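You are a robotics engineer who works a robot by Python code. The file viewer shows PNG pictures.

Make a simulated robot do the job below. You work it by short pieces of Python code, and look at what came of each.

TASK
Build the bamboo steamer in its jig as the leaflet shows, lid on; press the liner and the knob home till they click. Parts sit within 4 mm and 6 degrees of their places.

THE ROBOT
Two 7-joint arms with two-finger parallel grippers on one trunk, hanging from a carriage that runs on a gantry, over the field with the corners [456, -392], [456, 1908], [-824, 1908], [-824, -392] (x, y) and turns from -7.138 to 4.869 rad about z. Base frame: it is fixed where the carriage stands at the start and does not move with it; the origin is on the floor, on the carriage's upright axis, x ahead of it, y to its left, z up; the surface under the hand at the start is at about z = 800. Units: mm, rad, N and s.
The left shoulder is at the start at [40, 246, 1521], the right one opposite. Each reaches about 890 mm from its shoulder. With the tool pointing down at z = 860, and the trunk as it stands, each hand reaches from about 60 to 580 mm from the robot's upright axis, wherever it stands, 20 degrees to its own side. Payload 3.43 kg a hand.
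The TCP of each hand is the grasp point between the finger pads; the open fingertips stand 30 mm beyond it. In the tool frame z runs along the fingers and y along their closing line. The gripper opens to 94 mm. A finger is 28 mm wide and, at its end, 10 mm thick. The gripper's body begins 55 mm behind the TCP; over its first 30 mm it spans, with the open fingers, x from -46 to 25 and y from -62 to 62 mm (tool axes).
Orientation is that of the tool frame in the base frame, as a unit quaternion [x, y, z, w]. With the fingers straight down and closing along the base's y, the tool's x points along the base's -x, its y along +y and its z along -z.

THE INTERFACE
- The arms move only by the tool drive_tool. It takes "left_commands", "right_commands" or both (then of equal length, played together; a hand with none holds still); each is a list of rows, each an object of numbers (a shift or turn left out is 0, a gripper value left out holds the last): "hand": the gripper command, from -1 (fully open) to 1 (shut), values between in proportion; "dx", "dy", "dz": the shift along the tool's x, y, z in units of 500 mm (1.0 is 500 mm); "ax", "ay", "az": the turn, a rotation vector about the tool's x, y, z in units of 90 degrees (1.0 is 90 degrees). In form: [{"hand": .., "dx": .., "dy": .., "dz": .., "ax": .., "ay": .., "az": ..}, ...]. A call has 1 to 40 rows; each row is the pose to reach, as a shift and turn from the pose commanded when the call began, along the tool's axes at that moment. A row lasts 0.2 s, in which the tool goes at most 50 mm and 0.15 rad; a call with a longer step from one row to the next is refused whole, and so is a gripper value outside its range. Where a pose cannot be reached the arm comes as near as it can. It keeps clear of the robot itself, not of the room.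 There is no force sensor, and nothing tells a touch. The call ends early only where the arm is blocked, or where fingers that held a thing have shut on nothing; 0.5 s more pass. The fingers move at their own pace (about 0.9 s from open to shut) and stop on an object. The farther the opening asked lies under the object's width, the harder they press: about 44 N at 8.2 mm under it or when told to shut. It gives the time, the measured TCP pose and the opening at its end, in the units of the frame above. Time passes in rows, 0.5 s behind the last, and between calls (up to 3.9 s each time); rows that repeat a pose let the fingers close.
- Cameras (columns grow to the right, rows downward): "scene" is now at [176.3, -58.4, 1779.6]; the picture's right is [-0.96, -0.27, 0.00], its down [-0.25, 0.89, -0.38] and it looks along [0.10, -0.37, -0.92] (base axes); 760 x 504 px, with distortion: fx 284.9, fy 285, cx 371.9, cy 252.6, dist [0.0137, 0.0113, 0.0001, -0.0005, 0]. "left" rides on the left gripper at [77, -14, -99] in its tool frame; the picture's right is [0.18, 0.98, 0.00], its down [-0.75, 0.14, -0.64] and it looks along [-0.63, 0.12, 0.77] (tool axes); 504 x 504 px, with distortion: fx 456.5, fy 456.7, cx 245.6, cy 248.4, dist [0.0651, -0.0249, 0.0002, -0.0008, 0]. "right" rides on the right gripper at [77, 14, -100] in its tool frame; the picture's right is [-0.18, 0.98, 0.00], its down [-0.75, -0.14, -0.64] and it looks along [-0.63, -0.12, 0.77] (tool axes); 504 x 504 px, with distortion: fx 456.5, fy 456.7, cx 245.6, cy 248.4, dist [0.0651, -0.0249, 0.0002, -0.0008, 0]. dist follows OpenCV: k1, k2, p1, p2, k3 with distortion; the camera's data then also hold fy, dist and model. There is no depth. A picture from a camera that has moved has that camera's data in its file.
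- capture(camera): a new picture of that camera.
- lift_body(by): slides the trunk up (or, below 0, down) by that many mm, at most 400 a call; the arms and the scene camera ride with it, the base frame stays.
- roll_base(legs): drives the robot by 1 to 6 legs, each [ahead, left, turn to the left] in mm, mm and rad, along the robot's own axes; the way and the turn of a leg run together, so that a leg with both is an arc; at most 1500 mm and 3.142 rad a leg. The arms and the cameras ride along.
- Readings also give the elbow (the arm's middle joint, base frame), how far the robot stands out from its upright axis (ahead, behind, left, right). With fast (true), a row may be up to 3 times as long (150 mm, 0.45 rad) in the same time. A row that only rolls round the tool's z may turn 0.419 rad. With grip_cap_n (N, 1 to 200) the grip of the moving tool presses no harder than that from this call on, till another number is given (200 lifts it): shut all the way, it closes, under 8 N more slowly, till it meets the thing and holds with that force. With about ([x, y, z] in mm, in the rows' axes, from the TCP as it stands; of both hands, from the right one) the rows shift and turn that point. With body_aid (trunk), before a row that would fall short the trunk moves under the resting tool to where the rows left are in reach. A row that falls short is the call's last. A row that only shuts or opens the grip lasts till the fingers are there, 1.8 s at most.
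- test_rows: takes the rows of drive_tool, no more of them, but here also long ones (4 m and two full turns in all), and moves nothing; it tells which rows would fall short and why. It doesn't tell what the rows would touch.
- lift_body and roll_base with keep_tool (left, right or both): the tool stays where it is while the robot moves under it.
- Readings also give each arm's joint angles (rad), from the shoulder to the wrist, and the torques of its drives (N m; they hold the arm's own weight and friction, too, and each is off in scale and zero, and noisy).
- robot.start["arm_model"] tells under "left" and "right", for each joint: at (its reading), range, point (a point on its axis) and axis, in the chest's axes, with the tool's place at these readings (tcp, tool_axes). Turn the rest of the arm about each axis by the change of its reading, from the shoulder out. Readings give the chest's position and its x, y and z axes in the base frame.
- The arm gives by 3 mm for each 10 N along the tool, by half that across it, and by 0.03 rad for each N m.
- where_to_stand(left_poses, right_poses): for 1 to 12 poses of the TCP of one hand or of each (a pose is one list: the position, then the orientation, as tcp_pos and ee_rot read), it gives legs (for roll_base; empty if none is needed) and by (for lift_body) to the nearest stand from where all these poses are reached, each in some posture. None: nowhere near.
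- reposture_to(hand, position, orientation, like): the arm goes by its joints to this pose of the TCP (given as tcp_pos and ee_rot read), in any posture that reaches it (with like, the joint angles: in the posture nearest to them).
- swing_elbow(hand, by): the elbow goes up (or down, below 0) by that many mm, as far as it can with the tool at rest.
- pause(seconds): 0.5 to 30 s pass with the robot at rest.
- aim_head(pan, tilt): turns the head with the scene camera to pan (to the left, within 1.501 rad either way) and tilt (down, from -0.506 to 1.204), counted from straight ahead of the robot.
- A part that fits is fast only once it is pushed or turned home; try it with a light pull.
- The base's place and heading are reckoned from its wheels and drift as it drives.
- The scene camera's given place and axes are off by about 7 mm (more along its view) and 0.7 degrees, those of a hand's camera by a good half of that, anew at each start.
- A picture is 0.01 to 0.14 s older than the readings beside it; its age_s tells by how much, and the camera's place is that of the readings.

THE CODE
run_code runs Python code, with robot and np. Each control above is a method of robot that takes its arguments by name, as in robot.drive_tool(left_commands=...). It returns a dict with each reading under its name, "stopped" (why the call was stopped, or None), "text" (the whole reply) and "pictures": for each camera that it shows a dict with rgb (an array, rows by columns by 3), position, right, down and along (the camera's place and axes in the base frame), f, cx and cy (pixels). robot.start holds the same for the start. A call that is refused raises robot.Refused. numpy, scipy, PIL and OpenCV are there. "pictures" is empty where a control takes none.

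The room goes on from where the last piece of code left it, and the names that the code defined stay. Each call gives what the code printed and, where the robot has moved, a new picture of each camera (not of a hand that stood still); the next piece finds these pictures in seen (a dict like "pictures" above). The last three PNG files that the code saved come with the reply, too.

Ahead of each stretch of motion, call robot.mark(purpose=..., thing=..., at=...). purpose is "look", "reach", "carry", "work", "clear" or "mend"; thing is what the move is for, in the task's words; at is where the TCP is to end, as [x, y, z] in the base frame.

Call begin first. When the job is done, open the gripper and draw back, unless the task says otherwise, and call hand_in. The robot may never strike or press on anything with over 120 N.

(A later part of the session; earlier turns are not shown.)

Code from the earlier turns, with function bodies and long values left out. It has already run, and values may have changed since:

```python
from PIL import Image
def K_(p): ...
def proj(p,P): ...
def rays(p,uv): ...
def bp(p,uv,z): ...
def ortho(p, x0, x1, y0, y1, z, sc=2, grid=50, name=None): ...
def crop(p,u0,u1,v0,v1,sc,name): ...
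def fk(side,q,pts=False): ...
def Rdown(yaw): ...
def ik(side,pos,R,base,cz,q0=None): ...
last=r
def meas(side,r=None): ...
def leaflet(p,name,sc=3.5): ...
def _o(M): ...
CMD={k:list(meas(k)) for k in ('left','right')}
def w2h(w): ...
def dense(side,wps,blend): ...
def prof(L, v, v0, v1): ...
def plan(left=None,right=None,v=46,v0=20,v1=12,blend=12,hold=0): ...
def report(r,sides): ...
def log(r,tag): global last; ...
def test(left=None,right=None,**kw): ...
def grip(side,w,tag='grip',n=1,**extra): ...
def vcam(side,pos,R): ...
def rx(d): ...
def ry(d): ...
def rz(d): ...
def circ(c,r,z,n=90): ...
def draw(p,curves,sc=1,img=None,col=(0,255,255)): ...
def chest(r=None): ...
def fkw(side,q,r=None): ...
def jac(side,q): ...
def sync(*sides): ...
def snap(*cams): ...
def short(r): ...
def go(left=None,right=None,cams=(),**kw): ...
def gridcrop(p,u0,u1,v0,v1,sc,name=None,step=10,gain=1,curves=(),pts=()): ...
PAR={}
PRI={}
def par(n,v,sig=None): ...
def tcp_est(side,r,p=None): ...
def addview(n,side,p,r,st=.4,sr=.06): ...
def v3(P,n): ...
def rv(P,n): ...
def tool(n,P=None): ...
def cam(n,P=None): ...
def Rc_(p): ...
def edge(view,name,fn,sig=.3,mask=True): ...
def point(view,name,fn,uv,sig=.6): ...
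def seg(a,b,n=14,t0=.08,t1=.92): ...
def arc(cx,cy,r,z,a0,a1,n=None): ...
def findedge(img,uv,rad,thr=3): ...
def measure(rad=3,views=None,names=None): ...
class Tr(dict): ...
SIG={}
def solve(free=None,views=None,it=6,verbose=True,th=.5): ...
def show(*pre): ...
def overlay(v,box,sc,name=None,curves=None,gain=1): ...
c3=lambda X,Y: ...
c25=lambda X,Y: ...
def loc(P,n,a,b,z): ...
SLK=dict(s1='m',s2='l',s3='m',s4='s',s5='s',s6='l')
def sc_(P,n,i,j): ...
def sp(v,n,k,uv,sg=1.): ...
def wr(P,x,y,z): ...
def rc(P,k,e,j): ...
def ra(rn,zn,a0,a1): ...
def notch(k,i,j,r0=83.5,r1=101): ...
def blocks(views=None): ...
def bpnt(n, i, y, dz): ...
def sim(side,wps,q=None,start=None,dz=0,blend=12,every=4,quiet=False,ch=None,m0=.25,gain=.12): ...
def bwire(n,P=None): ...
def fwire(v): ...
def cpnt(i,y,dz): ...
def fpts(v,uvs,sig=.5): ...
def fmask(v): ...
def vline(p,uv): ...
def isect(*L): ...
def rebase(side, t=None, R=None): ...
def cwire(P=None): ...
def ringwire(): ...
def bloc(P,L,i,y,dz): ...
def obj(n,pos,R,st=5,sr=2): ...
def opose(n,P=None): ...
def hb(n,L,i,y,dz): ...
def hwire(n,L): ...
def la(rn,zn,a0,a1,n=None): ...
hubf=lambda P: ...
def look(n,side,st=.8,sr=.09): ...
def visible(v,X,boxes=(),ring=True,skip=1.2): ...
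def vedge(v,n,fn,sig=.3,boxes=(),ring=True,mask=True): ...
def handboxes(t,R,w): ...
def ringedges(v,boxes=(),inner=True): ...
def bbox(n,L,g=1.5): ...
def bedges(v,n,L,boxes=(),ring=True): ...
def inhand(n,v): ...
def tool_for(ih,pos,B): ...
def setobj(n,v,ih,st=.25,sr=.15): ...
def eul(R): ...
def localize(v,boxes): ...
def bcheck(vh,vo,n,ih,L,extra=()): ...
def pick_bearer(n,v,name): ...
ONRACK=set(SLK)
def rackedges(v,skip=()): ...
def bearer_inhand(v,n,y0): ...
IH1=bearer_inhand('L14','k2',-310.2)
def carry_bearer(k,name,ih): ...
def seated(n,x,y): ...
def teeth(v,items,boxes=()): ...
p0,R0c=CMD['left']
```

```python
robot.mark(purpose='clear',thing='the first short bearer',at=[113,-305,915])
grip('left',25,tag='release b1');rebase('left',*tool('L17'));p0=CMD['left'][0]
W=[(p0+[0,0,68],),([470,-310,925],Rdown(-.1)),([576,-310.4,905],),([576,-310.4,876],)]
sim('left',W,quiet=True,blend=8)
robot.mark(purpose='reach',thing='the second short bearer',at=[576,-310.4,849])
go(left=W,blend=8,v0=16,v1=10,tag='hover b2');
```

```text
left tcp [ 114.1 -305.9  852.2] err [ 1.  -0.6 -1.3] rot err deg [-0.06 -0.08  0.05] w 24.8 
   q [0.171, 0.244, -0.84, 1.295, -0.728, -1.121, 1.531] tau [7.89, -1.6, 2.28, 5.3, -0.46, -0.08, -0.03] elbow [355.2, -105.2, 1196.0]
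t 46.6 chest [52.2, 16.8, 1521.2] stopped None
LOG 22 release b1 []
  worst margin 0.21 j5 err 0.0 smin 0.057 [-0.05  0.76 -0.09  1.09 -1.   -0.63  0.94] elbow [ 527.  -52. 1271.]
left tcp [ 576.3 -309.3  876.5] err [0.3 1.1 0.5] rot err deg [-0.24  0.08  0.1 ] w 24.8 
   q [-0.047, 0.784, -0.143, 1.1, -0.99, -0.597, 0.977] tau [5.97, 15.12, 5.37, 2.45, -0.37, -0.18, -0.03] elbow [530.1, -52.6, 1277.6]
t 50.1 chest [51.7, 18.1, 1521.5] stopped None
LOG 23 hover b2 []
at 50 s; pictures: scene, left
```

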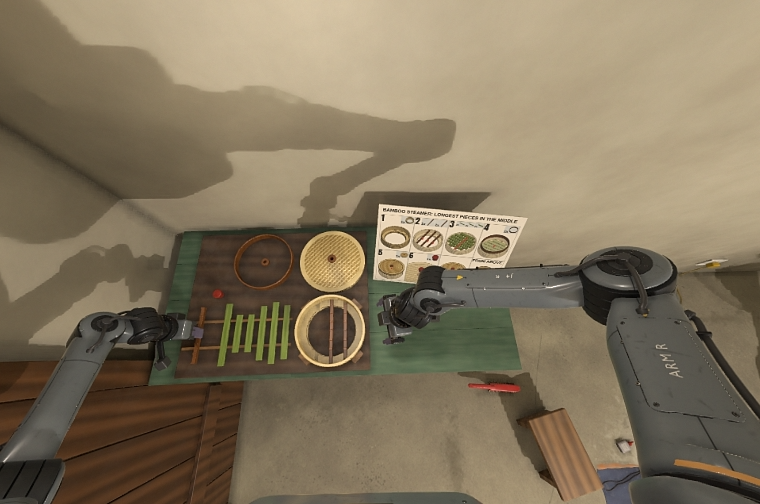

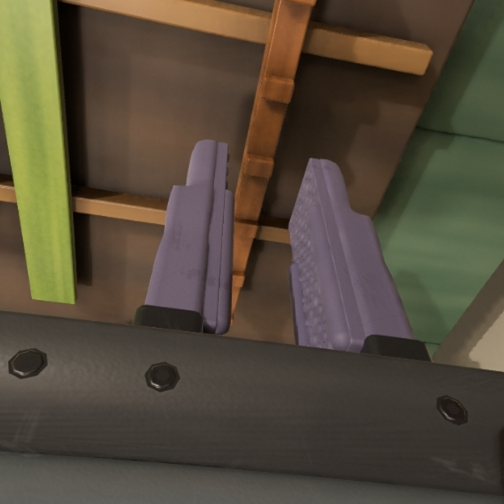

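```python
look('L18','left');rackedges('L18')
obj('m1',[PAR['b2_x'],PAR['b2_y'],820.1],np.eye(3),2,.5);PRI['m1_tz']=(820.1,.3);PRI['m1_rx']=(0,.05);PRI['m1_ry']=(0,.05)
bedges('L18','m1','b_L',ring=False)
for rad in (5,2): measure(rad,['L18'],['m1']);solve(free=['m1'],views=['L18'],th=1.2,verbose=rad==2)
show('m1');print(inhand('m1','L18')[0])
look('R12','right');localize('R12',[bbox('B0','b3_L'),bbox('k5','b_L')]);teeth('R12',[('A',113,'b_L'),('M',157.7,'b3_L')])
Image.fromarray(np.hstack([overlay('L18',(0,504,0,360),1.6),overlay('R12',(60,440,0,360),1.6)])).save('a.png')
```

```text
L18 tcp by picture [ 576.64 -310.19  876.14] last [ 576.36 -309.24  876.88]
median abs 0.12 n 32 bad: []
L18_tx=-0.36(0.17)  L18_rx=-0.02(0.08)  L18_ty=-0.38(0.10)  L18_ry=0.01(0.09)  L18_tz=0.44(0.27)  L18_rz=-0.01(0.06)
median abs 0.12 n 92 bad: []
m1_tx=575.68(0.06)  m1_rx=-0.00(0.05)  m1_ty=-309.74(0.16)  m1_ry=-0.00(0.05)  m1_tz=820.06(0.28)  m1_rz=-0.01(0.06)
[ 1.02 -0.61 56.51]
R12 tcp by picture [ -14.78 -312.52  965.66] last [ -14.84 -311.59  965.45]
median abs 0.28 n 167 bad: []
R12 A [ 112.82 -305.76  822.75] yaw 0.16 sy 0.12
R12 M [ 157.06 -306.35  822.75] yaw -0.18 sy 0.12
at 50 s; pictures: a.png
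```

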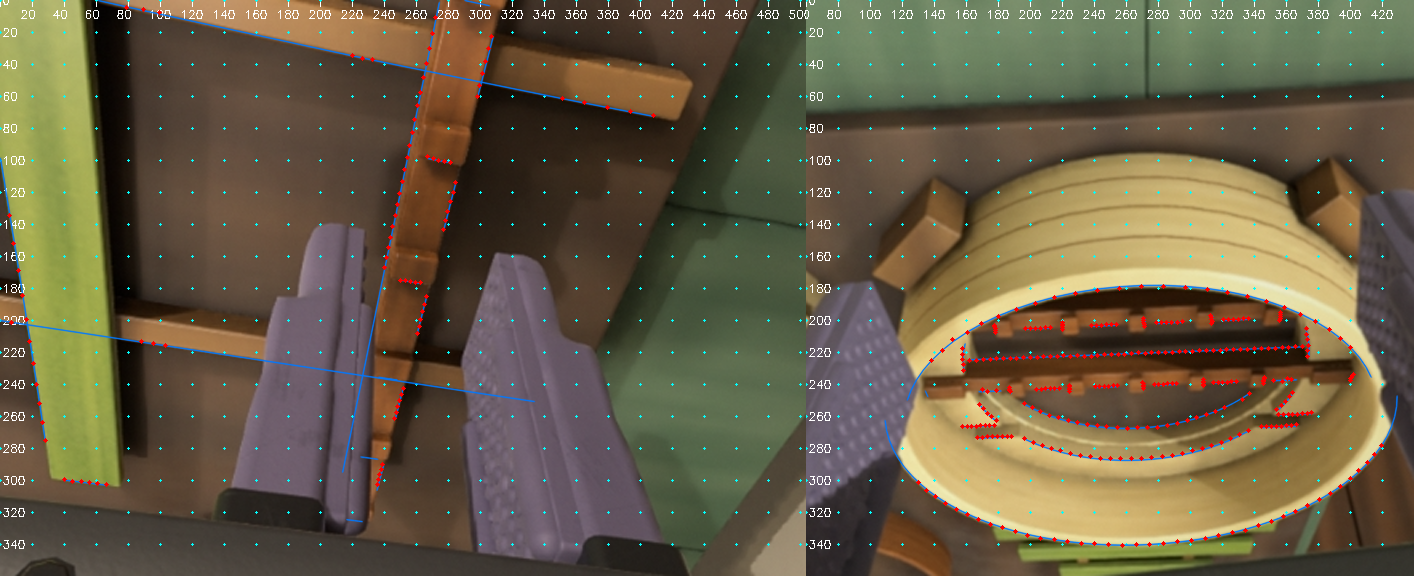

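```python
pick_bearer('m1','L18','the second short bearer')
```

```text
left tcp [ 574.6 -310.2  848.5] err [-1.1 -0.5 -0.4] rot err deg [-0.16  0.16  0.01] w 24.8 
   q [0.007, 0.74, -0.195, 0.976, -0.908, -0.571, 0.887] tau [6.23, 15.29, 4.95, 2.2, -0.39, -0.17, 0.02] elbow [519.1, -67.2, 1267.3]
t 51.0 chest [51.6, 18.1, 1521.4] stopped None
LOG 24 at the second short bearer []
left tcp [ 575.9 -309.9  850. ] err [ 0.2 -0.2  1.1] rot err deg [-0.16  0.16  0.01] w 9.0 
   q [0.005, 0.742, -0.194, 0.977, -0.908, -0.569, 0.885] tau [6.62, 14.94, 4.66, 2.24, -0.47, -0.13, -0.05] elbow [520.9, -64.2, 1267.4]
t 52.0 chest [51.6, 18.1, 1521.4] stopped None
LOG 25 grip the second short bearer []
at 52 s; pictures: scene, left
```

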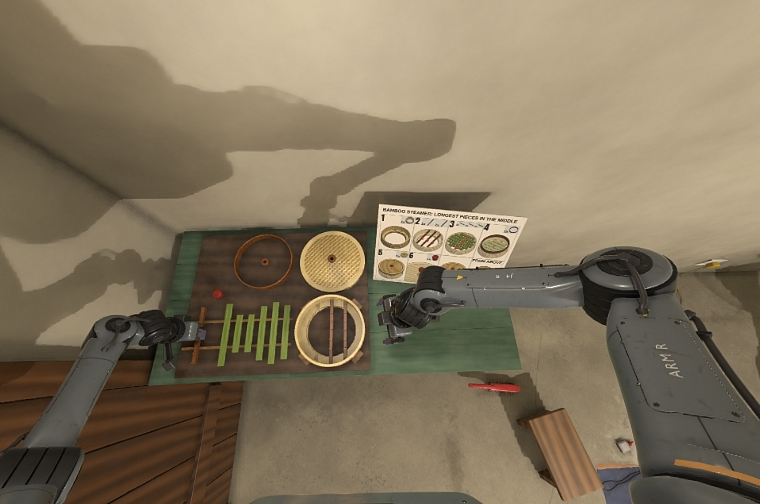

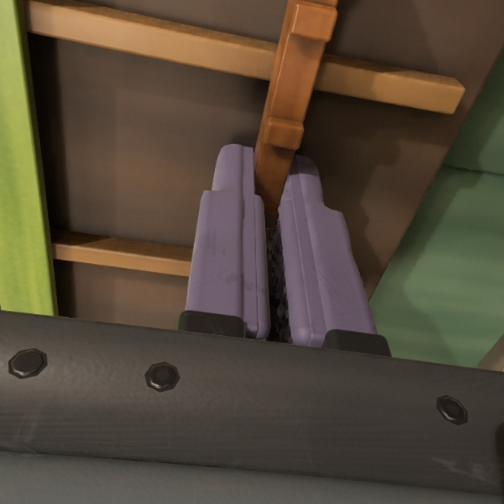

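```python
rz_=PAR['rl_z'];IH2=bearer_inhand('L19','m2',-310)
assert abs(IH2[0][0])<2.5 and 7<last['left_width']<11
IH2=(IH2[0]+[-.5,0,0],IH2[1])
rebase('left',*tool('L19'));carry_bearer(1,'the second short bearer',IH2)
```

```text
L19 tcp by picture [ 575.62 -310.58  849.2 ] last [ 575.94 -309.23  849.51]
median abs 0.19 n 14 bad: []
L19_tx=-0.00(0.80)  L19_rx=0.01(0.09)  L19_ty=1.28(0.10)  L19_ry=-0.01(0.09)  L19_tz=-0.90(0.25)  L19_rz=-0.00(0.06)
in hand [-0.36  0.13 28.87] [0.21 0.   0.02]
  worst margin 0.22 j5 err 0.0 smin 0.057 [ 0.07  0.4  -0.67  1.43 -0.84 -1.09  1.49] elbow [ 409.  -78. 1204.]
left tcp [ 203.4 -307.1  864.1] err [ 0.5 -1.4  0.9] rot err deg [0.04 0.16 0.02] w 9.0 
   q [0.065, 0.393, -0.658, 1.436, -0.836, -1.093, 1.482] tau [7.36, 2.15, 2.59, 5.5, -0.43, -0.03, -0.05] elbow [409.0, -74.7, 1203.3]
t 55.6 chest [51.6, 18.1, 1521.4] stopped None
LOG 26 the second short bearer above ledge []
at 56 s; pictures: scene, left
```

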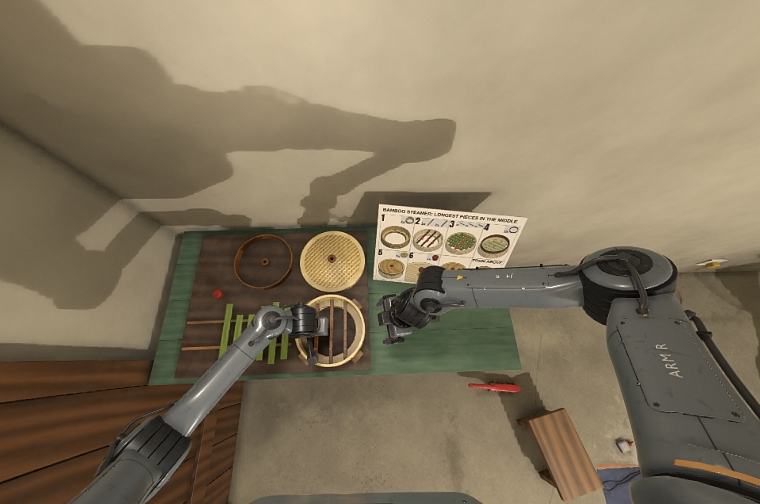

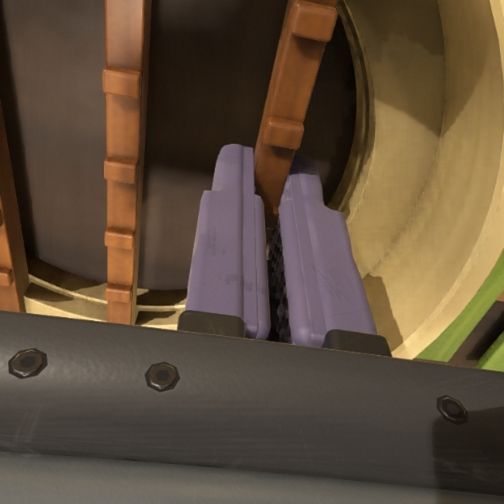

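```python
EX=[bbox('B0','b3_L'),bbox('k5','b_L')];bcheck('L20','R13','m3',IH2,'b_L',EX);teeth('L20',[('M',157.7,'b3_L')])
```

```text
L20 tcp by picture [ 203.16 -307.12  864.19] last [ 203.24 -306.64  863.88]
R13 tcp by picture [ -14.77 -312.52  965.67] last [ -14.94 -311.59  965.4 ]
median abs 0.17 n 36 bad: []
median abs 0.27 n 95 bad: []
by own cam [ 202.71 -306.55  834.72] [ 0.05  0.02 -0.08]
median abs 0.23 n 249 bad: []
both [ 202.7  -306.73  834.34] [-0.14  0.07 -0.3 ] tool [ 202.62 -305.78  863.5 ] [-0.14 -0.01 -0.1 ] cmd [ 202.91 -305.74  863.17]
L20 M [ 157.63 -305.81  822.75] yaw -0.27 sy 0.11
at 56 s; pictures: a.png
```

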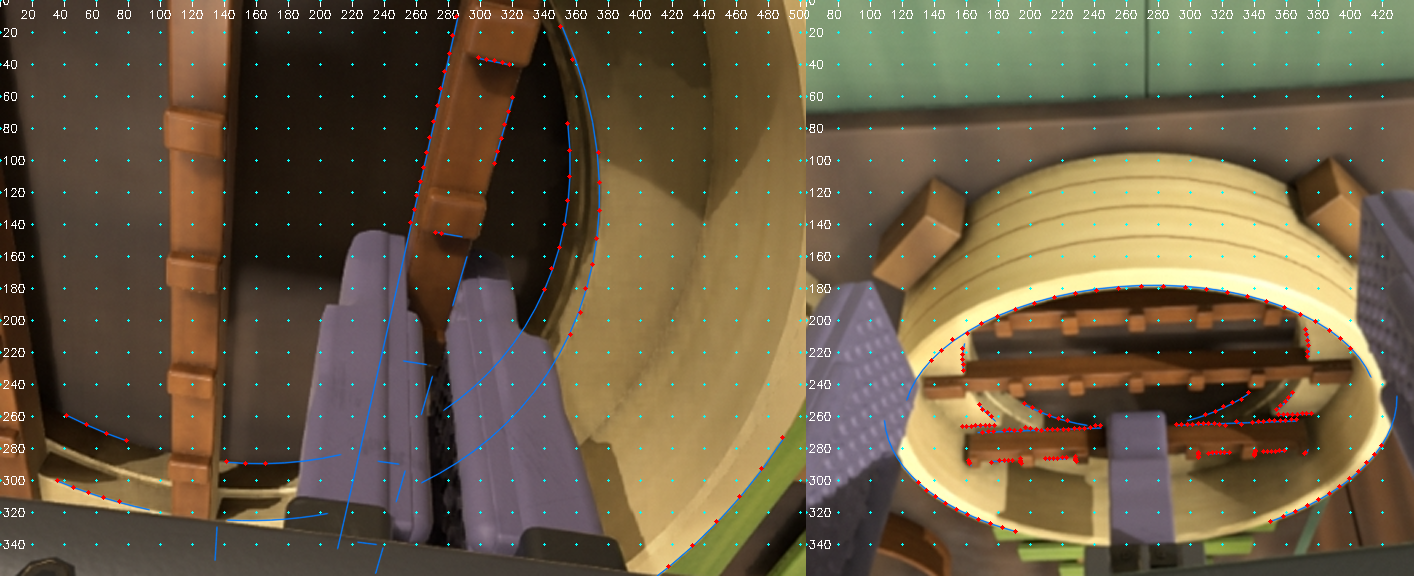

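```python
rebase('left',*tool('L20'));p0,R0c=CMD['left']
go(left=[(p0+[.3,.8,-2.5],rz(.12)@R0c),(p0+[.3,.9,-11.6],)],blend=0,v=6,v0=3,v1=3,tag='b2 seated')
```

```text
left tcp [ 203.3 -305.5  852.8] err [ 0.4 -0.6  0.9] rot err deg [-0.02  0.17  0.14] w 9.0 
   q [0.073, 0.396, -0.689, 1.403, -0.787, -1.066, 1.456] tau [6.32, 1.77, 1.93, 4.45, -0.73, -0.2, -0.18] elbow [407.5, -77.9, 1201.8]
t 56.9 chest [51.6, 17.8, 1521.4] stopped None
LOG 27 b2 seated []
at 57 s; pictures: scene, left
```

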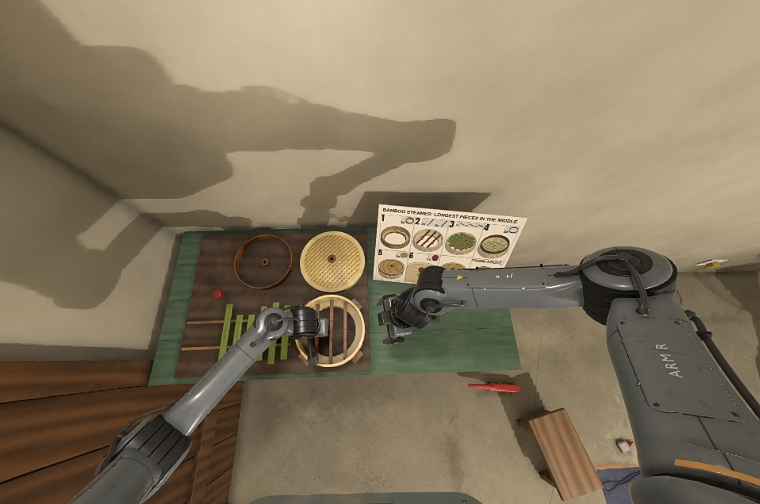

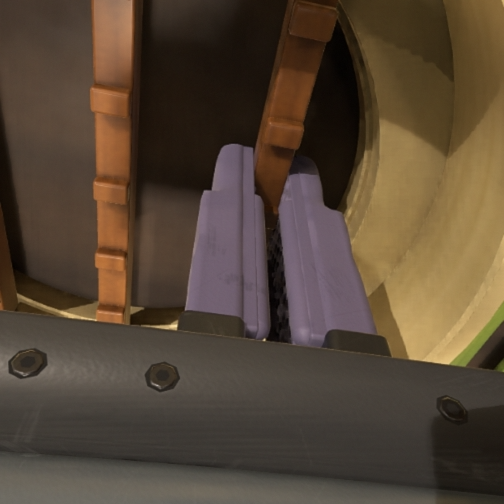

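```python
bcheck('L21','R14','m4',IH2,'b_L',EX);teeth('L21',[('C',203,'b_L'),('M',157.7,'b3_L')]);teeth('R14',[('A',113,'b_L'),('C',203,'b_L'),('M',157.7,'b3_L')],handboxes(*tool('L21'),9))
ortho(cam('R14'),90,230,-415,-200,838.3,6,20,'b.png');
```

```text
L21 tcp by picture [ 202.87 -305.37  853.21] last [ 203.59 -304.99  852.77]
R14 tcp by picture [ -14.88 -312.93  965.76] last [ -15.02 -312.02  965.5 ]
median abs 0.16 n 28 bad: []
median abs 0.23 n 90 bad: []
by own cam [ 203.38 -305.58  824.06] [0.1  0.03 0.15]
median abs 0.25 n 228 bad: []
both [ 203.39 -305.7   823.66] [-0.1   0.09 -0.04] tool [ 203.25 -304.73  852.91] [-0.1  -0.01  0.14] cmd [ 202.92 -304.88  851.9 ]
L21 C [ 203.46 -305.91  822.75] yaw -0.15 sy 0.07
L21 M [ 157.62 -305.67  822.75] yaw -0.07 sy 0.09
R14 A [ 112.83 -305.76  822.75] yaw 0.11 sy 0.12
R14 C [ 204.65 -306.06  822.75] yaw 0.15 sy 0.22
R14 M [ 157.12 -306.3   822.75] yaw -0.14 sy 0.12
at 57 s; pictures: a.png, b.png
```

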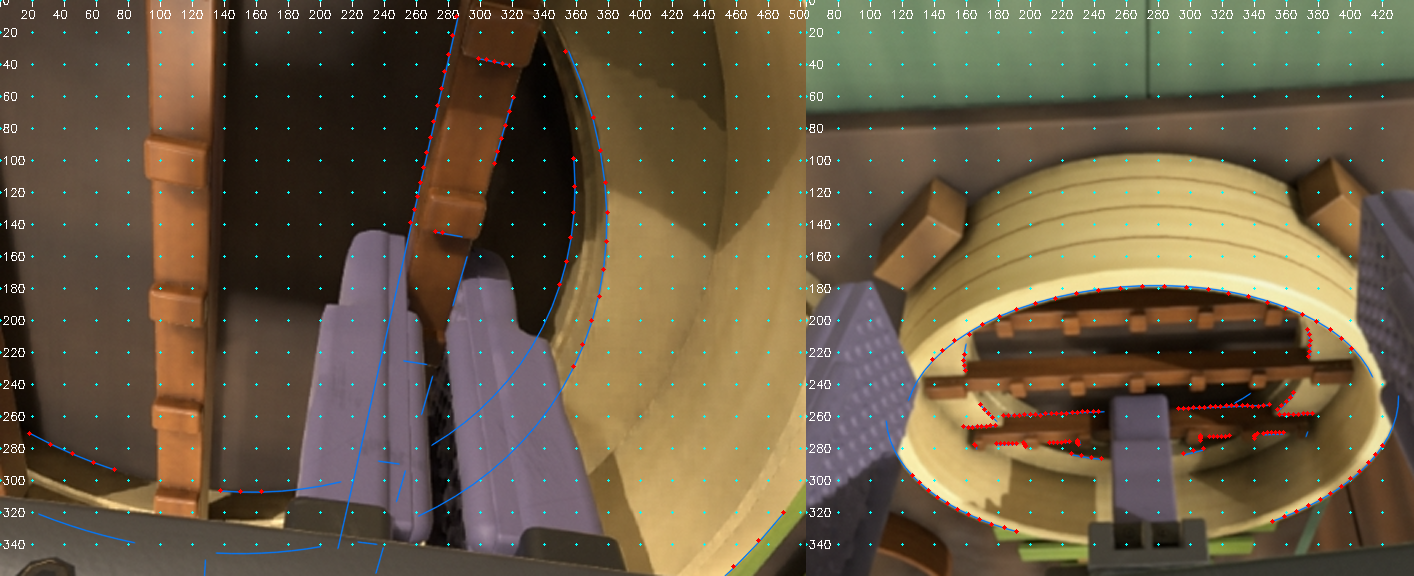

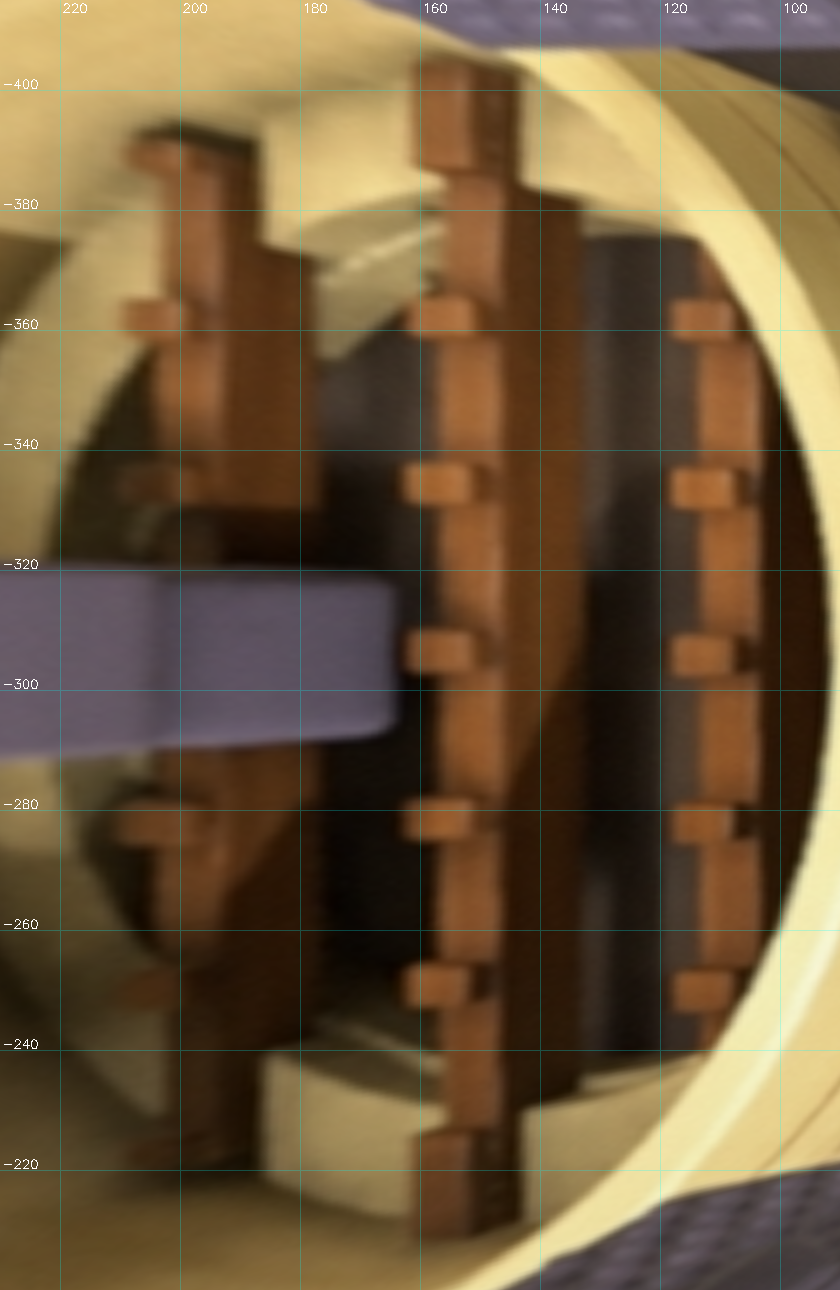

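```python
rebase('left',*tool('L21'));p0,R0c=CMD['left']
go(left=[(p0+[-.3,-.4,-.7],)],blend=0,tag='b2 down')
robot.mark(purpose='clear',thing='the second short bearer',at=[203,-305,915])
grip('left',28,tag='release b2');p0=CMD['left'][0];show('s1','s2','s3','s4','s5','s6','sl')
g=np.array([PAR['s2_x'],PAR['s2_y']+22.5,868])
W=[(p0+[0,0,68],),([300,g[1],922],Rdown(0)),(g+[0,0,30],),(g,)]
sim('left',W,quiet=True,blend=8)
robot.mark(purpose='reach',thing='the first long slat',at=[g[0],g[1],849.5])
go(left=W,blend=8,v0=16,v1=10,tag='hover s2');
```

```text
left tcp [ 203.4 -305.4  850.8] err [ 0.5 -0.3 -1.4] rot err deg [-0.06  0.17 -0.14] w 9.0 
   q [0.075, 0.394, -0.691, 1.398, -0.782, -1.063, 1.452] tau [6.67, 2.17, 2.56, 5.0, -0.58, -0.06, -0.1] elbow [408.2, -81.1, 1201.8]
t 57.2 chest [51.6, 18.0, 1521.4] stopped None
LOG 28 b2 down []
left tcp [ 203.4 -305.3  850.7] err [ 0.5 -0.2 -1.5] rot err deg [-0.06  0.17 -0.14] w 28.2 
   q [0.075, 0.394, -0.693, 1.398, -0.782, -1.063, 1.452] tau [7.3, 1.68, 2.44, 5.38, -0.48, -0.07, -0.1] elbow [408.2, -81.1, 1201.8]
t 58.0 chest [51.6, 18.1, 1521.4] stopped None
LOG 29 release b2 []
sl_w=19.74(0.14)  sl_z=823.78(0.39)  sl_l=191.79(0.37)  sl_m=168.10(0.34)  sl_s=116.39(0.46)  s1_x=306.19(0.23)  s1_y=-310.00(0.33)  s1_a=0.01(0.10)  s2_x=344.14(0.23)  s2_y=-310.11(0.34)  s2_a=-0.04(0.10)  s3_x=382.08(0.24)  s3_y=-310.12(0.34)  s3_a=-0.02(0.15)  s4_x=420.07(0.25)  s4_y=-310.17(0.40)  s4_a=-0.05(0.22)  s5_x=458.10(0.25)  s5_y=-310.22(0.38)  s5_a=-0.05(0.18)  s6_x=496.05(0.29)  s6_y=-310.10(0.35)  s6_a=-0.11(0.15)
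  worst margin 0.24 j5 err 0.0 smin 0.059 [-0.12  0.58 -0.38  1.51 -0.91 -0.95  1.33] elbow [ 473.  -27. 1230.]
left tcp [ 345.9 -289.5  867. ] err [ 1.8 -1.9 -1. ] rot err deg [0.16 0.   0.  ] w 28.2 
   q [-0.103, 0.592, -0.396, 1.506, -0.923, -0.935, 1.356] tau [5.58, 6.94, 3.62, 4.42, -0.38, -0.01, -0.08] elbow [475.1, -32.4, 1232.0]
t 60.3 chest [50.7, 16.6, 1520.6] stopped None
LOG 30 hover s2 []
at 60 s; pictures: scene, left
```

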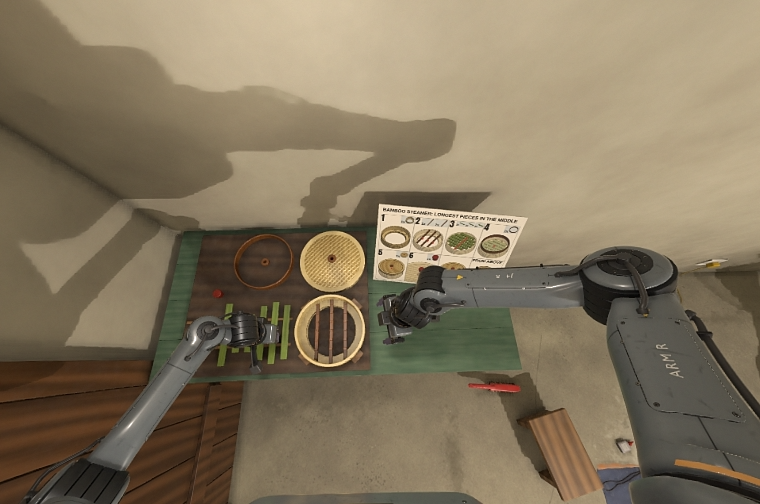

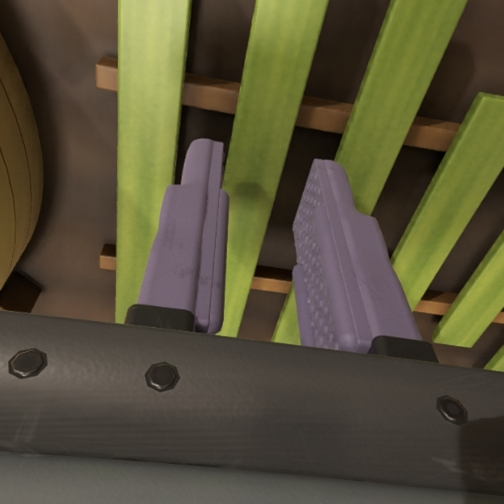

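```python
look('L22','left');rackedges('L22');print(tool('L22')[0],eul(tool('L22')[1]@Rdown(0).T))
look('R15','right');EX=[bbox('B0','b3_L'),bbox('k5','b_L'),bbox('m4','b_L')];localize('R15',EX);teeth('R15',[('A',113,'b_L'),('M',157.7,'b3_L'),('C',203,'b_L')])
overlay('L22',(0,504,0,360),2.5,'a.png')
def swire(n,th=4): return [np.array([sc_(PAR,n,i,j)-[0,0,d] for i,j in ((-1,-1),(1,-1),(1,1),(-1,1),(-1,-1))]) for d in (0,th)]
Image.fromarray(np.hstack([overlay('L22',(420,504,200,340),8,None,swire('s4')+swire('s3')),overlay('L22',(420,504,200,340),8,None,[])])).save('b.png')
```

```text
L22 tcp by picture [ 346.76 -290.27  867.71] last [ 345.7  -290.02  867.16]
median abs 0.13 n 97 bad: []
L22_tx=-0.87(0.06)  L22_rx=-0.06(0.06)  L22_ty=0.66(0.10)  L22_ry=-0.05(0.05)  L22_tz=-0.75(0.11)  L22_rz=-0.06(0.03)
[ 345.89 -289.61  866.96] [ 0.06  0.01 -0.01]
R15 tcp by picture [ -14.78 -312.52  965.66] last [ -15.46 -312.27  965.23]
median abs 0.26 n 118 bad: []
R15 A [ 112.53 -305.79  822.75] yaw 0.13 sy 0.12
R15 M [ 156.85 -306.33  822.75] yaw -0.15 sy 0.11
R15 C [ 201.88 -305.94  822.75] yaw 0.05 sy 0.13
at 60 s; pictures: a.png, b.png
```

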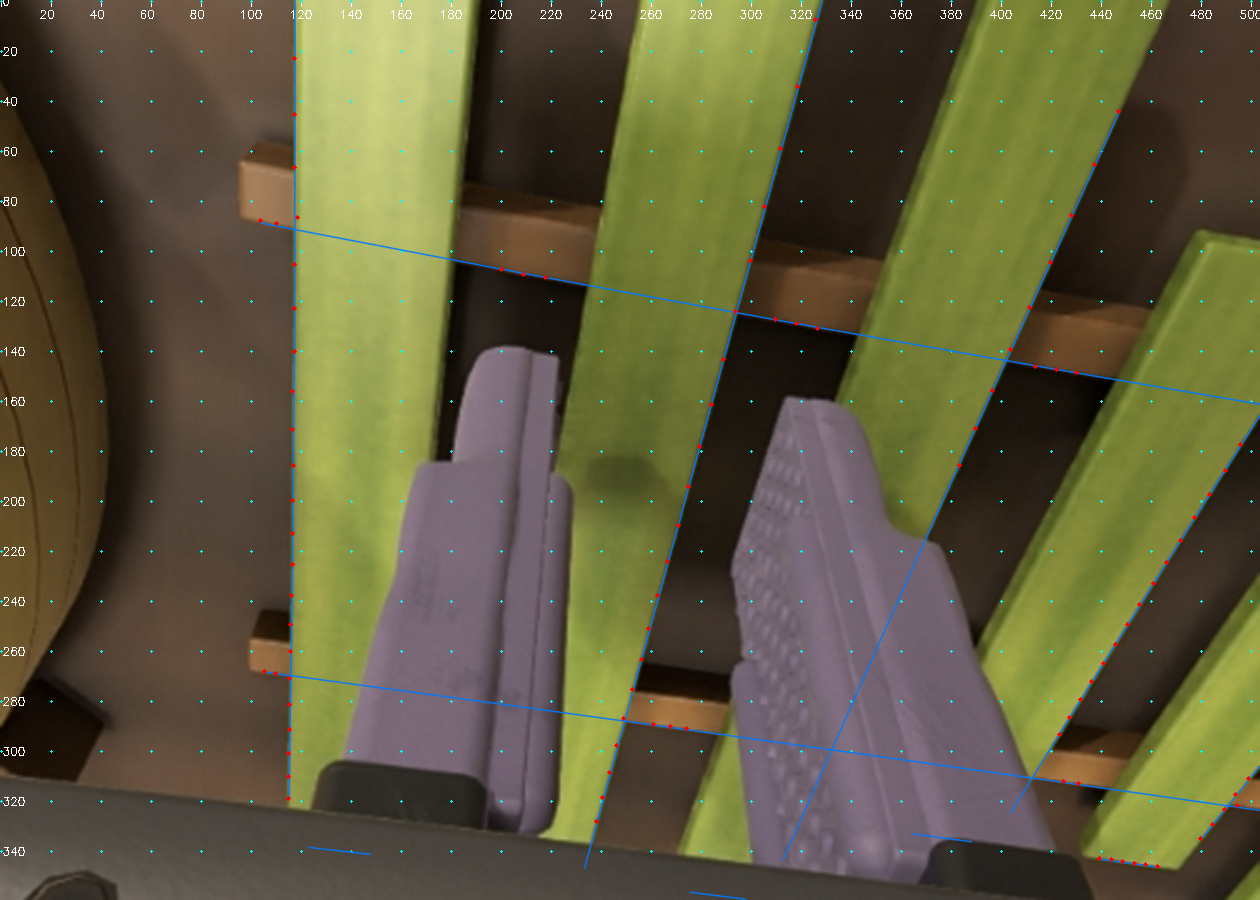

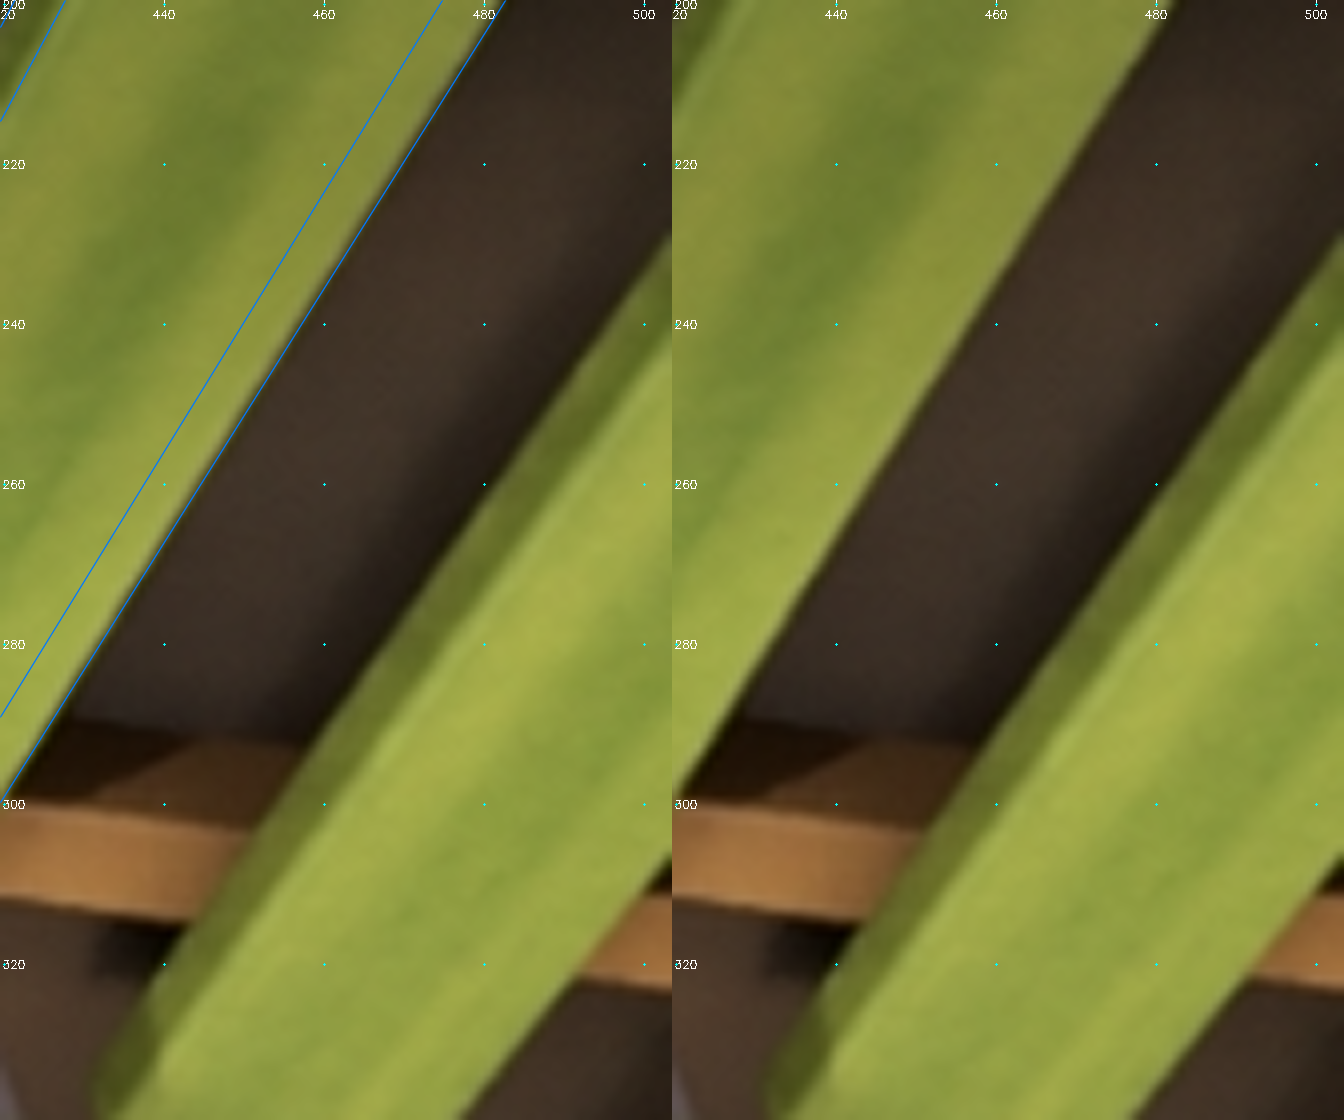

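```python
par('sl_t',4,1)
for v in ('L22','L4','L13'):
    cx_=cam(v)['position'][0]
    for n in SLK:
        for i in (-1,1):
            if (PAR[n+'_x']+i*10-cx_)*i<-30: edge(v,n+'bt',lambda P,n=n,i=i:seg(sc_(P,n,i,-1),sc_(P,n,i,1),24)-[0,0,P['sl_t']])
    measure(3,[v],[n+'bt' for n in SLK])
solve(free=['sl_t'],views=['L22','L4','L13'],verbose=False);show('sl')
def pick_slat(n,v,off,dz,name):
    rebase('left',*tool(v));p_=np.array([PAR[n+'_x'],PAR[n+'_y']+off,PAR['sl_z']+30-dz])
    robot.mark(purpose='reach',thing=name,at=p_.tolist())
    p0=CMD['left'][0];go(left=[([p_[0],p_[1],p_[2]+8],Rdown(0)),(p_,)],blend=0,v=10,v0=10,v1=4,tag='at '+name)
pick_slat('s2','L22',21,4,'the first long slat');grip('left',0,tag='grip s2');
```

```text
sl_w=19.74(0.14)  sl_z=823.78(0.39)  sl_l=191.79(0.37)  sl_m=168.10(0.34)  sl_s=116.39(0.46)  sl_t=3.94(0.07)
left tcp [ 345.1 -289.1  849.8] err [1. 0. 0.] rot err deg [0.16 0.   0.  ] w 28.2 
   q [-0.091, 0.579, -0.435, 1.45, -0.846, -0.911, 1.3] tau [5.19, 7.26, 3.45, 4.81, -0.45, 0.01, -0.04] elbow [471.0, -35.7, 1228.1]
t 61.2 chest [50.7, 16.6, 1520.6] stopped None
LOG 31 at the first long slat []
left tcp [ 344.9 -289.4  849.9] err [ 0.8 -0.3  0.1] rot err deg [0.16 0.   0.  ] w 18.8 
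   q [-0.091, 0.579, -0.435, 1.45, -0.846, -0.911, 1.3] tau [5.52, 6.86, 3.75, 4.35, -0.51, -0.11, -0.05] elbow [471.0, -35.7, 1228.1]
t 62.2 chest [50.7, 16.6, 1520.6] stopped None
LOG 32 grip s2 []
at 62 s; pictures: scene, left
```

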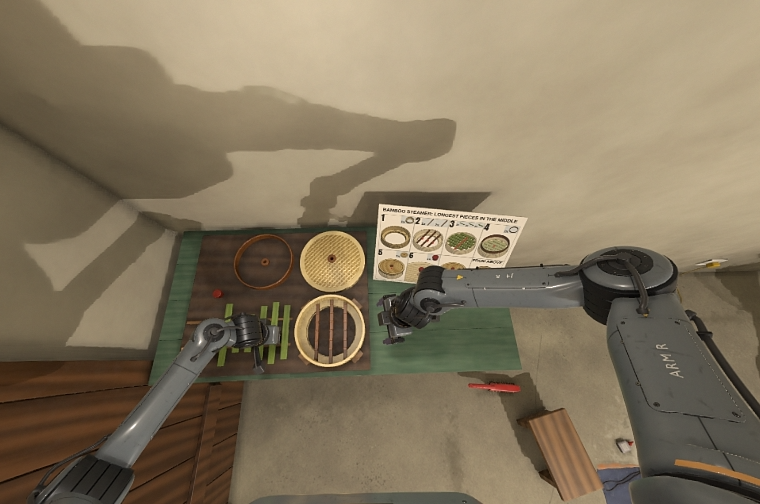

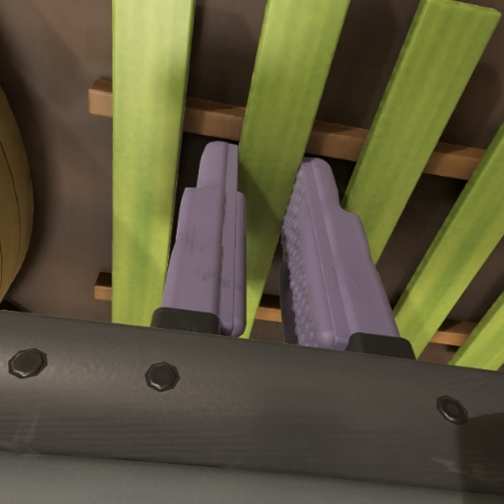

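```python
def sl(n,K,i,j,top=1):
    def f(P): t,R=opose(n,P);return t+R@[i*P['sl_w']/2,j*P['sl_'+K]/2,0 if top else -P['sl_t']]
    return f
def sedges(v,n,K,boxes=(),ring=True):
    t,R=opose(n);c=R.T@(cam(v)['position']-t)
    for i in (-1,1):
        top=c[0]*i<10;vedge(v,n+'s%d'%i,lambda P,i=i,top=top:seg(sl(n,K,i,-1,top)(P),sl(n,K,i,1,top)(P),60,.02,.98),.35,boxes,ring)
    for j in (-1,1):
        top=c[1]*j<PAR['sl_'+K]/2;vedge(v,n+'e%d'%j,lambda P,j=j,top=top:seg(sl(n,K,-1,j,top)(P),sl(n,K,1,j,top)(P),7,.2,.8),.5,boxes,ring)
def sbox(n,K,g=1.2): t,R=opose(n);return (t,R,np.array([-10-g,-PAR['sl_'+K]/2-g,-4-g]),np.array([10+g,PAR['sl_'+K]/2+g,g]))
def slat_inhand(v,n):
    look(v,'left');rackedges(v,[n]);t,R=tool(v);m='g'+n
    obj(m,[t[0],PAR[n+'_y'],PAR['sl_z']],rz(eul(R@Rdown(0).T)[2]),.5,.2);PRI[m+'_ry']=(0,.05)
    sedges(v,m,SLK[n],ring=False)
    for rad in (5,2): measure(rad,[v],[m]);solve(free=[m+'_'],views=[v],verbose=False)
    ih=inhand(m,v);print('in hand',ih[0],eul(Rdown(0)@ih[1]),'slat',opose(m)[0]);ONRACK.discard(n);overlay(v,(0,504,0,360),2,'b.png');return ih
IH=slat_inhand('L23','s2')
YB=-306.0
def slat_path(ih,yo,ztop=846.):
    p0=CMD['left'][0];pe,R_=tool_for(ih,[PAR['rg_x'],YB+yo,ztop],rz(-90));X,Y,Z=pe;d=-np.sign(yo)*11
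    return [(p0+[0,0,40],),(p0+[-8,0,82],Rdown(-5)),([X+12,Y+d,932],R_),([X,Y+d,915],),([X,Y+d,Z+9],),(pe,)]
rebase('left',*tool('L23'));W=slat_path(IH,-14);q=sim('left',W,blend=6)
ss,p,Q,w=dense('left',W,6)
for i in np.linspace(0,len(ss)-1,16).astype(int): print(p[i].round(),(p[i]+Q[i].apply([-117,0,30])).round(),(p[i]+Q[i].apply([75,0,30])).round())
```

```text
L23 tcp by picture [ 344.61 -289.91  850.44] last [ 343.67 -289.04  849.83]
median abs 0.11 n 59 bad: []
L23_tx=-0.81(0.06)  L23_rx=-0.03(0.06)  L23_ty=1.20(0.09)  L23_ry=0.01(0.06)  L23_tz=-0.51(0.09)  L23_rz=0.06(0.04)
in hand [-21.44   0.06  25.94] [-0.07 -0.    0.01] slat [ 343.86 -310.11  823.96]
[ 344. -289.  850.] [-0.09  0.58 -0.44  1.45 -0.84 -0.91  1.3 ] margin 0.63 j5 elbow [ 471.  -35. 1229.]
[ 336. -289.  928.] [-0.12  0.6  -0.29  1.7  -1.24 -1.01  1.55] margin 0.22 j5 elbow [ 479.  -29. 1234.]
[ 313. -292.  932.] [-0.05  0.61 -0.4   1.71 -1.27 -1.01  1.43] margin 0.20 j5 elbow [ 480.  -47. 1235.]
[ 290. -295.  932.] [ 0.02  0.61 -0.51  1.7  -1.27 -1.01  1.28] margin 0.20 j5 elbow [ 477.  -66. 1235.]
[ 266. -298.  932.] [ 0.09  0.6  -0.62  1.69 -1.27 -1.    1.12] margin 0.19 j5 elbow [ 472.  -86. 1235.]
[ 243. -302.  932.] [ 0.17  0.59 -0.73  1.67 -1.28 -1.    0.97] margin 0.19 j5 elbow [ 464. -107. 1235.]
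[ 220. -305.  932.] [ 0.25  0.56 -0.84  1.64 -1.28 -0.99  0.81] margin 0.19 j5 elbow [ 455. -128. 1236.]
[ 196. -308.  932.] [ 0.33  0.53 -0.95  1.62 -1.28 -0.97  0.65] margin 0.19 j5 elbow [ 443. -149. 1238.]
[ 179. -316.  875.] [ 0.36  0.47 -1.06  1.41 -1.   -0.92  0.38] margin 0.47 j5 elbow [ 421. -157. 1231.]
[ 179. -320.  872.] [ 0.36  0.46 -1.07  1.39 -0.99 -0.91  0.37] margin 0.48 j5 elbow [ 418. -159. 1231.]
  worst margin 0.19 j5 err 0.0 smin 0.073 [ 0.36  0.46 -1.07  1.39 -0.99 -0.91  0.37] elbow [ 418. -159. 1231.]
[ 344. -289.  850.] [ 344. -406.  820.] [ 344. -214.  820.]
[ 343. -289.  893.] [ 342. -406.  863.] [ 343. -214.  863.]
[ 335. -289.  931.] [ 323. -405.  901.] [ 342. -214.  901.]
[ 322. -291.  932.] [ 296. -405.  902.] [ 339. -218.  902.]
[ 310. -292.  932.] [ 269. -402.  902.] [ 336. -222.  902.]
[ 297. -294.  932.] [ 243. -398.  902.] [ 332. -228.  902.]
[ 284. -296.  932.] [ 217. -391.  902.] [ 328. -235.  902.]
[ 272. -298.  932.] [ 193. -384.  902.] [ 323. -242.  902.]
[ 259. -299.  932.] [ 170. -375.  902.] [ 317. -251.  902.]
[ 247. -301.  932.] [ 148. -364.  902.] [ 310. -261.  902.]
[ 234. -303.  932.] [ 128. -353.  902.] [ 302. -271.  902.]
[ 222. -305.  932.] [ 110. -340.  902.] [ 293. -282.  902.]
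[ 209. -306.  932.] [  94. -327.  902.] [ 283. -293.  902.]
[ 196. -308.  932.] [  80. -314.  902.] [ 271. -304.  902.]
[ 180. -309.  910.] [  63. -309.  880.] [ 255. -309.  880.]
[ 179. -320.  872.] [  62. -320.  842.] [ 254. -320.  842.]
at 62 s; pictures: b.png
```

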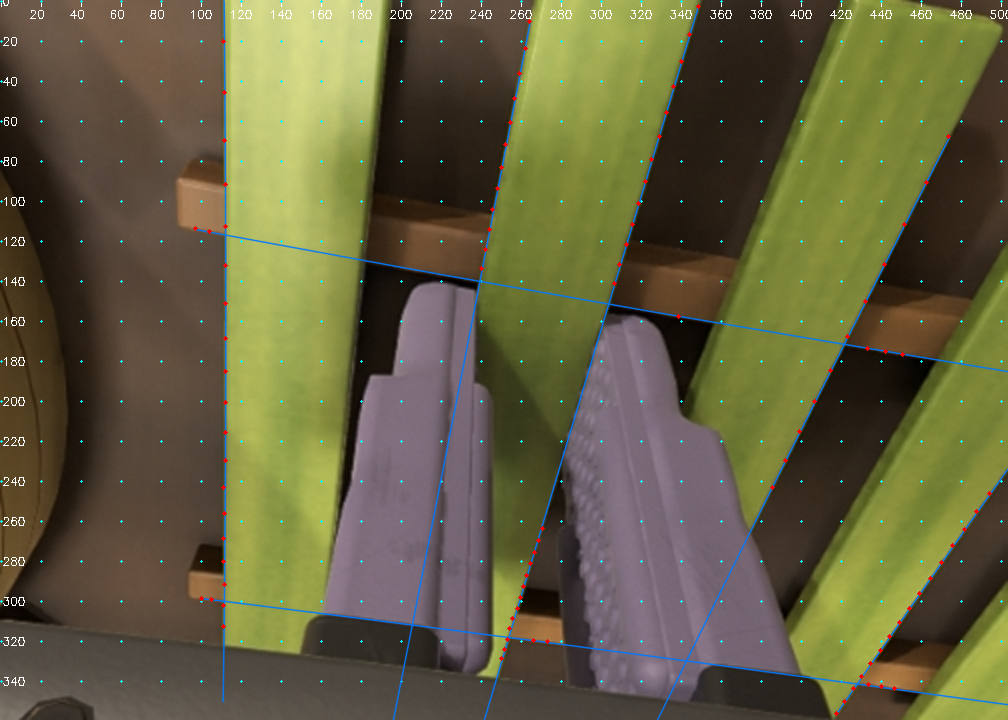

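```python
def to_rim(ih,yo,name):
    p0=CMD['left'][0];pe,R_=tool_for(ih,[PAR['rg_x'],PAR['rg_y']+np.sign(yo)*2,880],rz(-90));X,Y,Z=pe
    W=[(p0+[0,0,40],),(p0+[-6,0,76],Rdown(-4)),([X+3,Y,922],R_),(pe,)]
    robot.mark(purpose='carry',thing=name,at=[X,YB+yo,Z-41])
    go(left=W,blend=6,v0=12,v1=10,tag=name+' at rim')
to_rim(IH,-14,'the first long slat')
```

```text
left tcp [ 179.5 -309.   905.4] err [ 0.  -0.1 -0.6] rot err deg [-0.11 -0.27  0.01] w 18.8 
   q [0.276, 0.457, -0.906, 1.518, -1.155, -1.026, 0.435] tau [8.79, 1.73, 3.91, 4.82, -0.47, -0.12, 0.05] elbow [421.7, -135.2, 1227.5]
t 65.9 chest [50.7, 16.6, 1520.6] stopped None
LOG 33 the first long slat at rim []
at 66 s; pictures: scene, left
```

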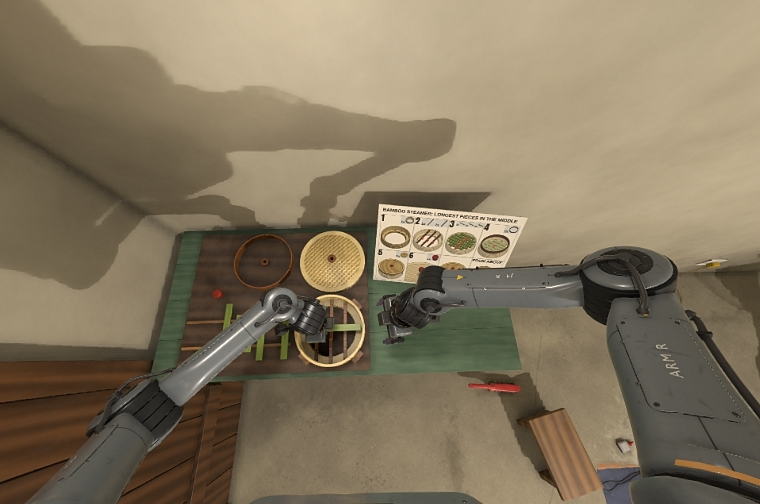

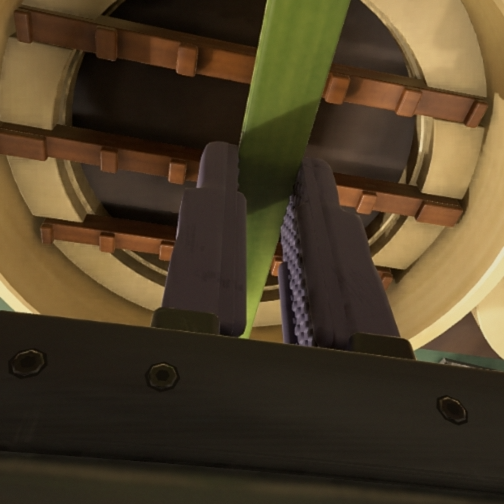

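```python
seated('BA',112.9,-305.8);seated('BM',157.5,-306.2);seated('BC',202.8,-305.95)
BE=[('BA','b_L'),('BM','b3_L'),('BC','b_L')];PLACED=[]
def inring(): return [bbox(n,L) for n,L in BE]+[sbox(n,K) for n,K in PLACED]
CNT=[30]
def scheck(ih,K,pic=True):
    CNT[0]+=1;vh,vo,n='L%d'%CNT[0],'R%d'%CNT[0],'u%d'%CNT[0]
    look(vh,'left');look(vo,'right');setobj(n,vh,ih)
    localize(vh,[sbox(n,K,3)]+inring());setobj(n,vh,ih,.3,.3);localize(vo,[sbox(n,K,3)]+inring()+handboxes(*tool(vh),19))
    print('by own cam',opose(n)[0],eul(opose(n)[1]@rz(90)))
    sedges(vh,n,K);sedges(vo,n,K,handboxes(*tool(vh),19))
    for rad in (3,2): measure(rad,[vh,vo],[n]);solve(free=[n+'_',vh+'_',vo+'_'],views=[vh,vo],th=1.2,verbose=rad==2)
    print('both',opose(n)[0],eul(opose(n)[1]@rz(90)),'tool',tool(vh)[0],eul(tool(vh)[1]@Rdown(-90).T),'cmd',CMD['left'][0],'sig',[round(SIG[vh+'_t'+a],2) for a in 'xyz'])
    if pic: Image.fromarray(np.hstack([overlay(vh,(0,504,0,360),1.7),overlay(vo,(90,440,40,400),1.7)])).save('a.png')
    return vh,vo,n
vh,vo,n=scheck(IH,'l')
```

```text
L31 tcp by picture [ 180.17 -307.9   906.1 ] last [ 178.75 -308.95  905.55]
R31 tcp by picture [ -14.78 -312.51  965.66] last [ -15.46 -312.32  965.23]
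median abs 0.16 n 81 bad: []
median abs 0.24 n 89 bad: []
by own cam [ 158.58 -308.7   879.1 ] [-0.14 -0.13  0.01]
median abs 0.24 n 277 bad: []
both [ 158.6  -308.72  879.38] [-0.11 -0.21  0.09] tool [ 179.94 -308.6   905.08] [-0.13 -0.18  0.  ] cmd [ 179.45 -308.85  905.96] sig [np.float64(0.13), np.float64(0.13), np.float64(0.09)]
at 66 s; pictures: a.png
```

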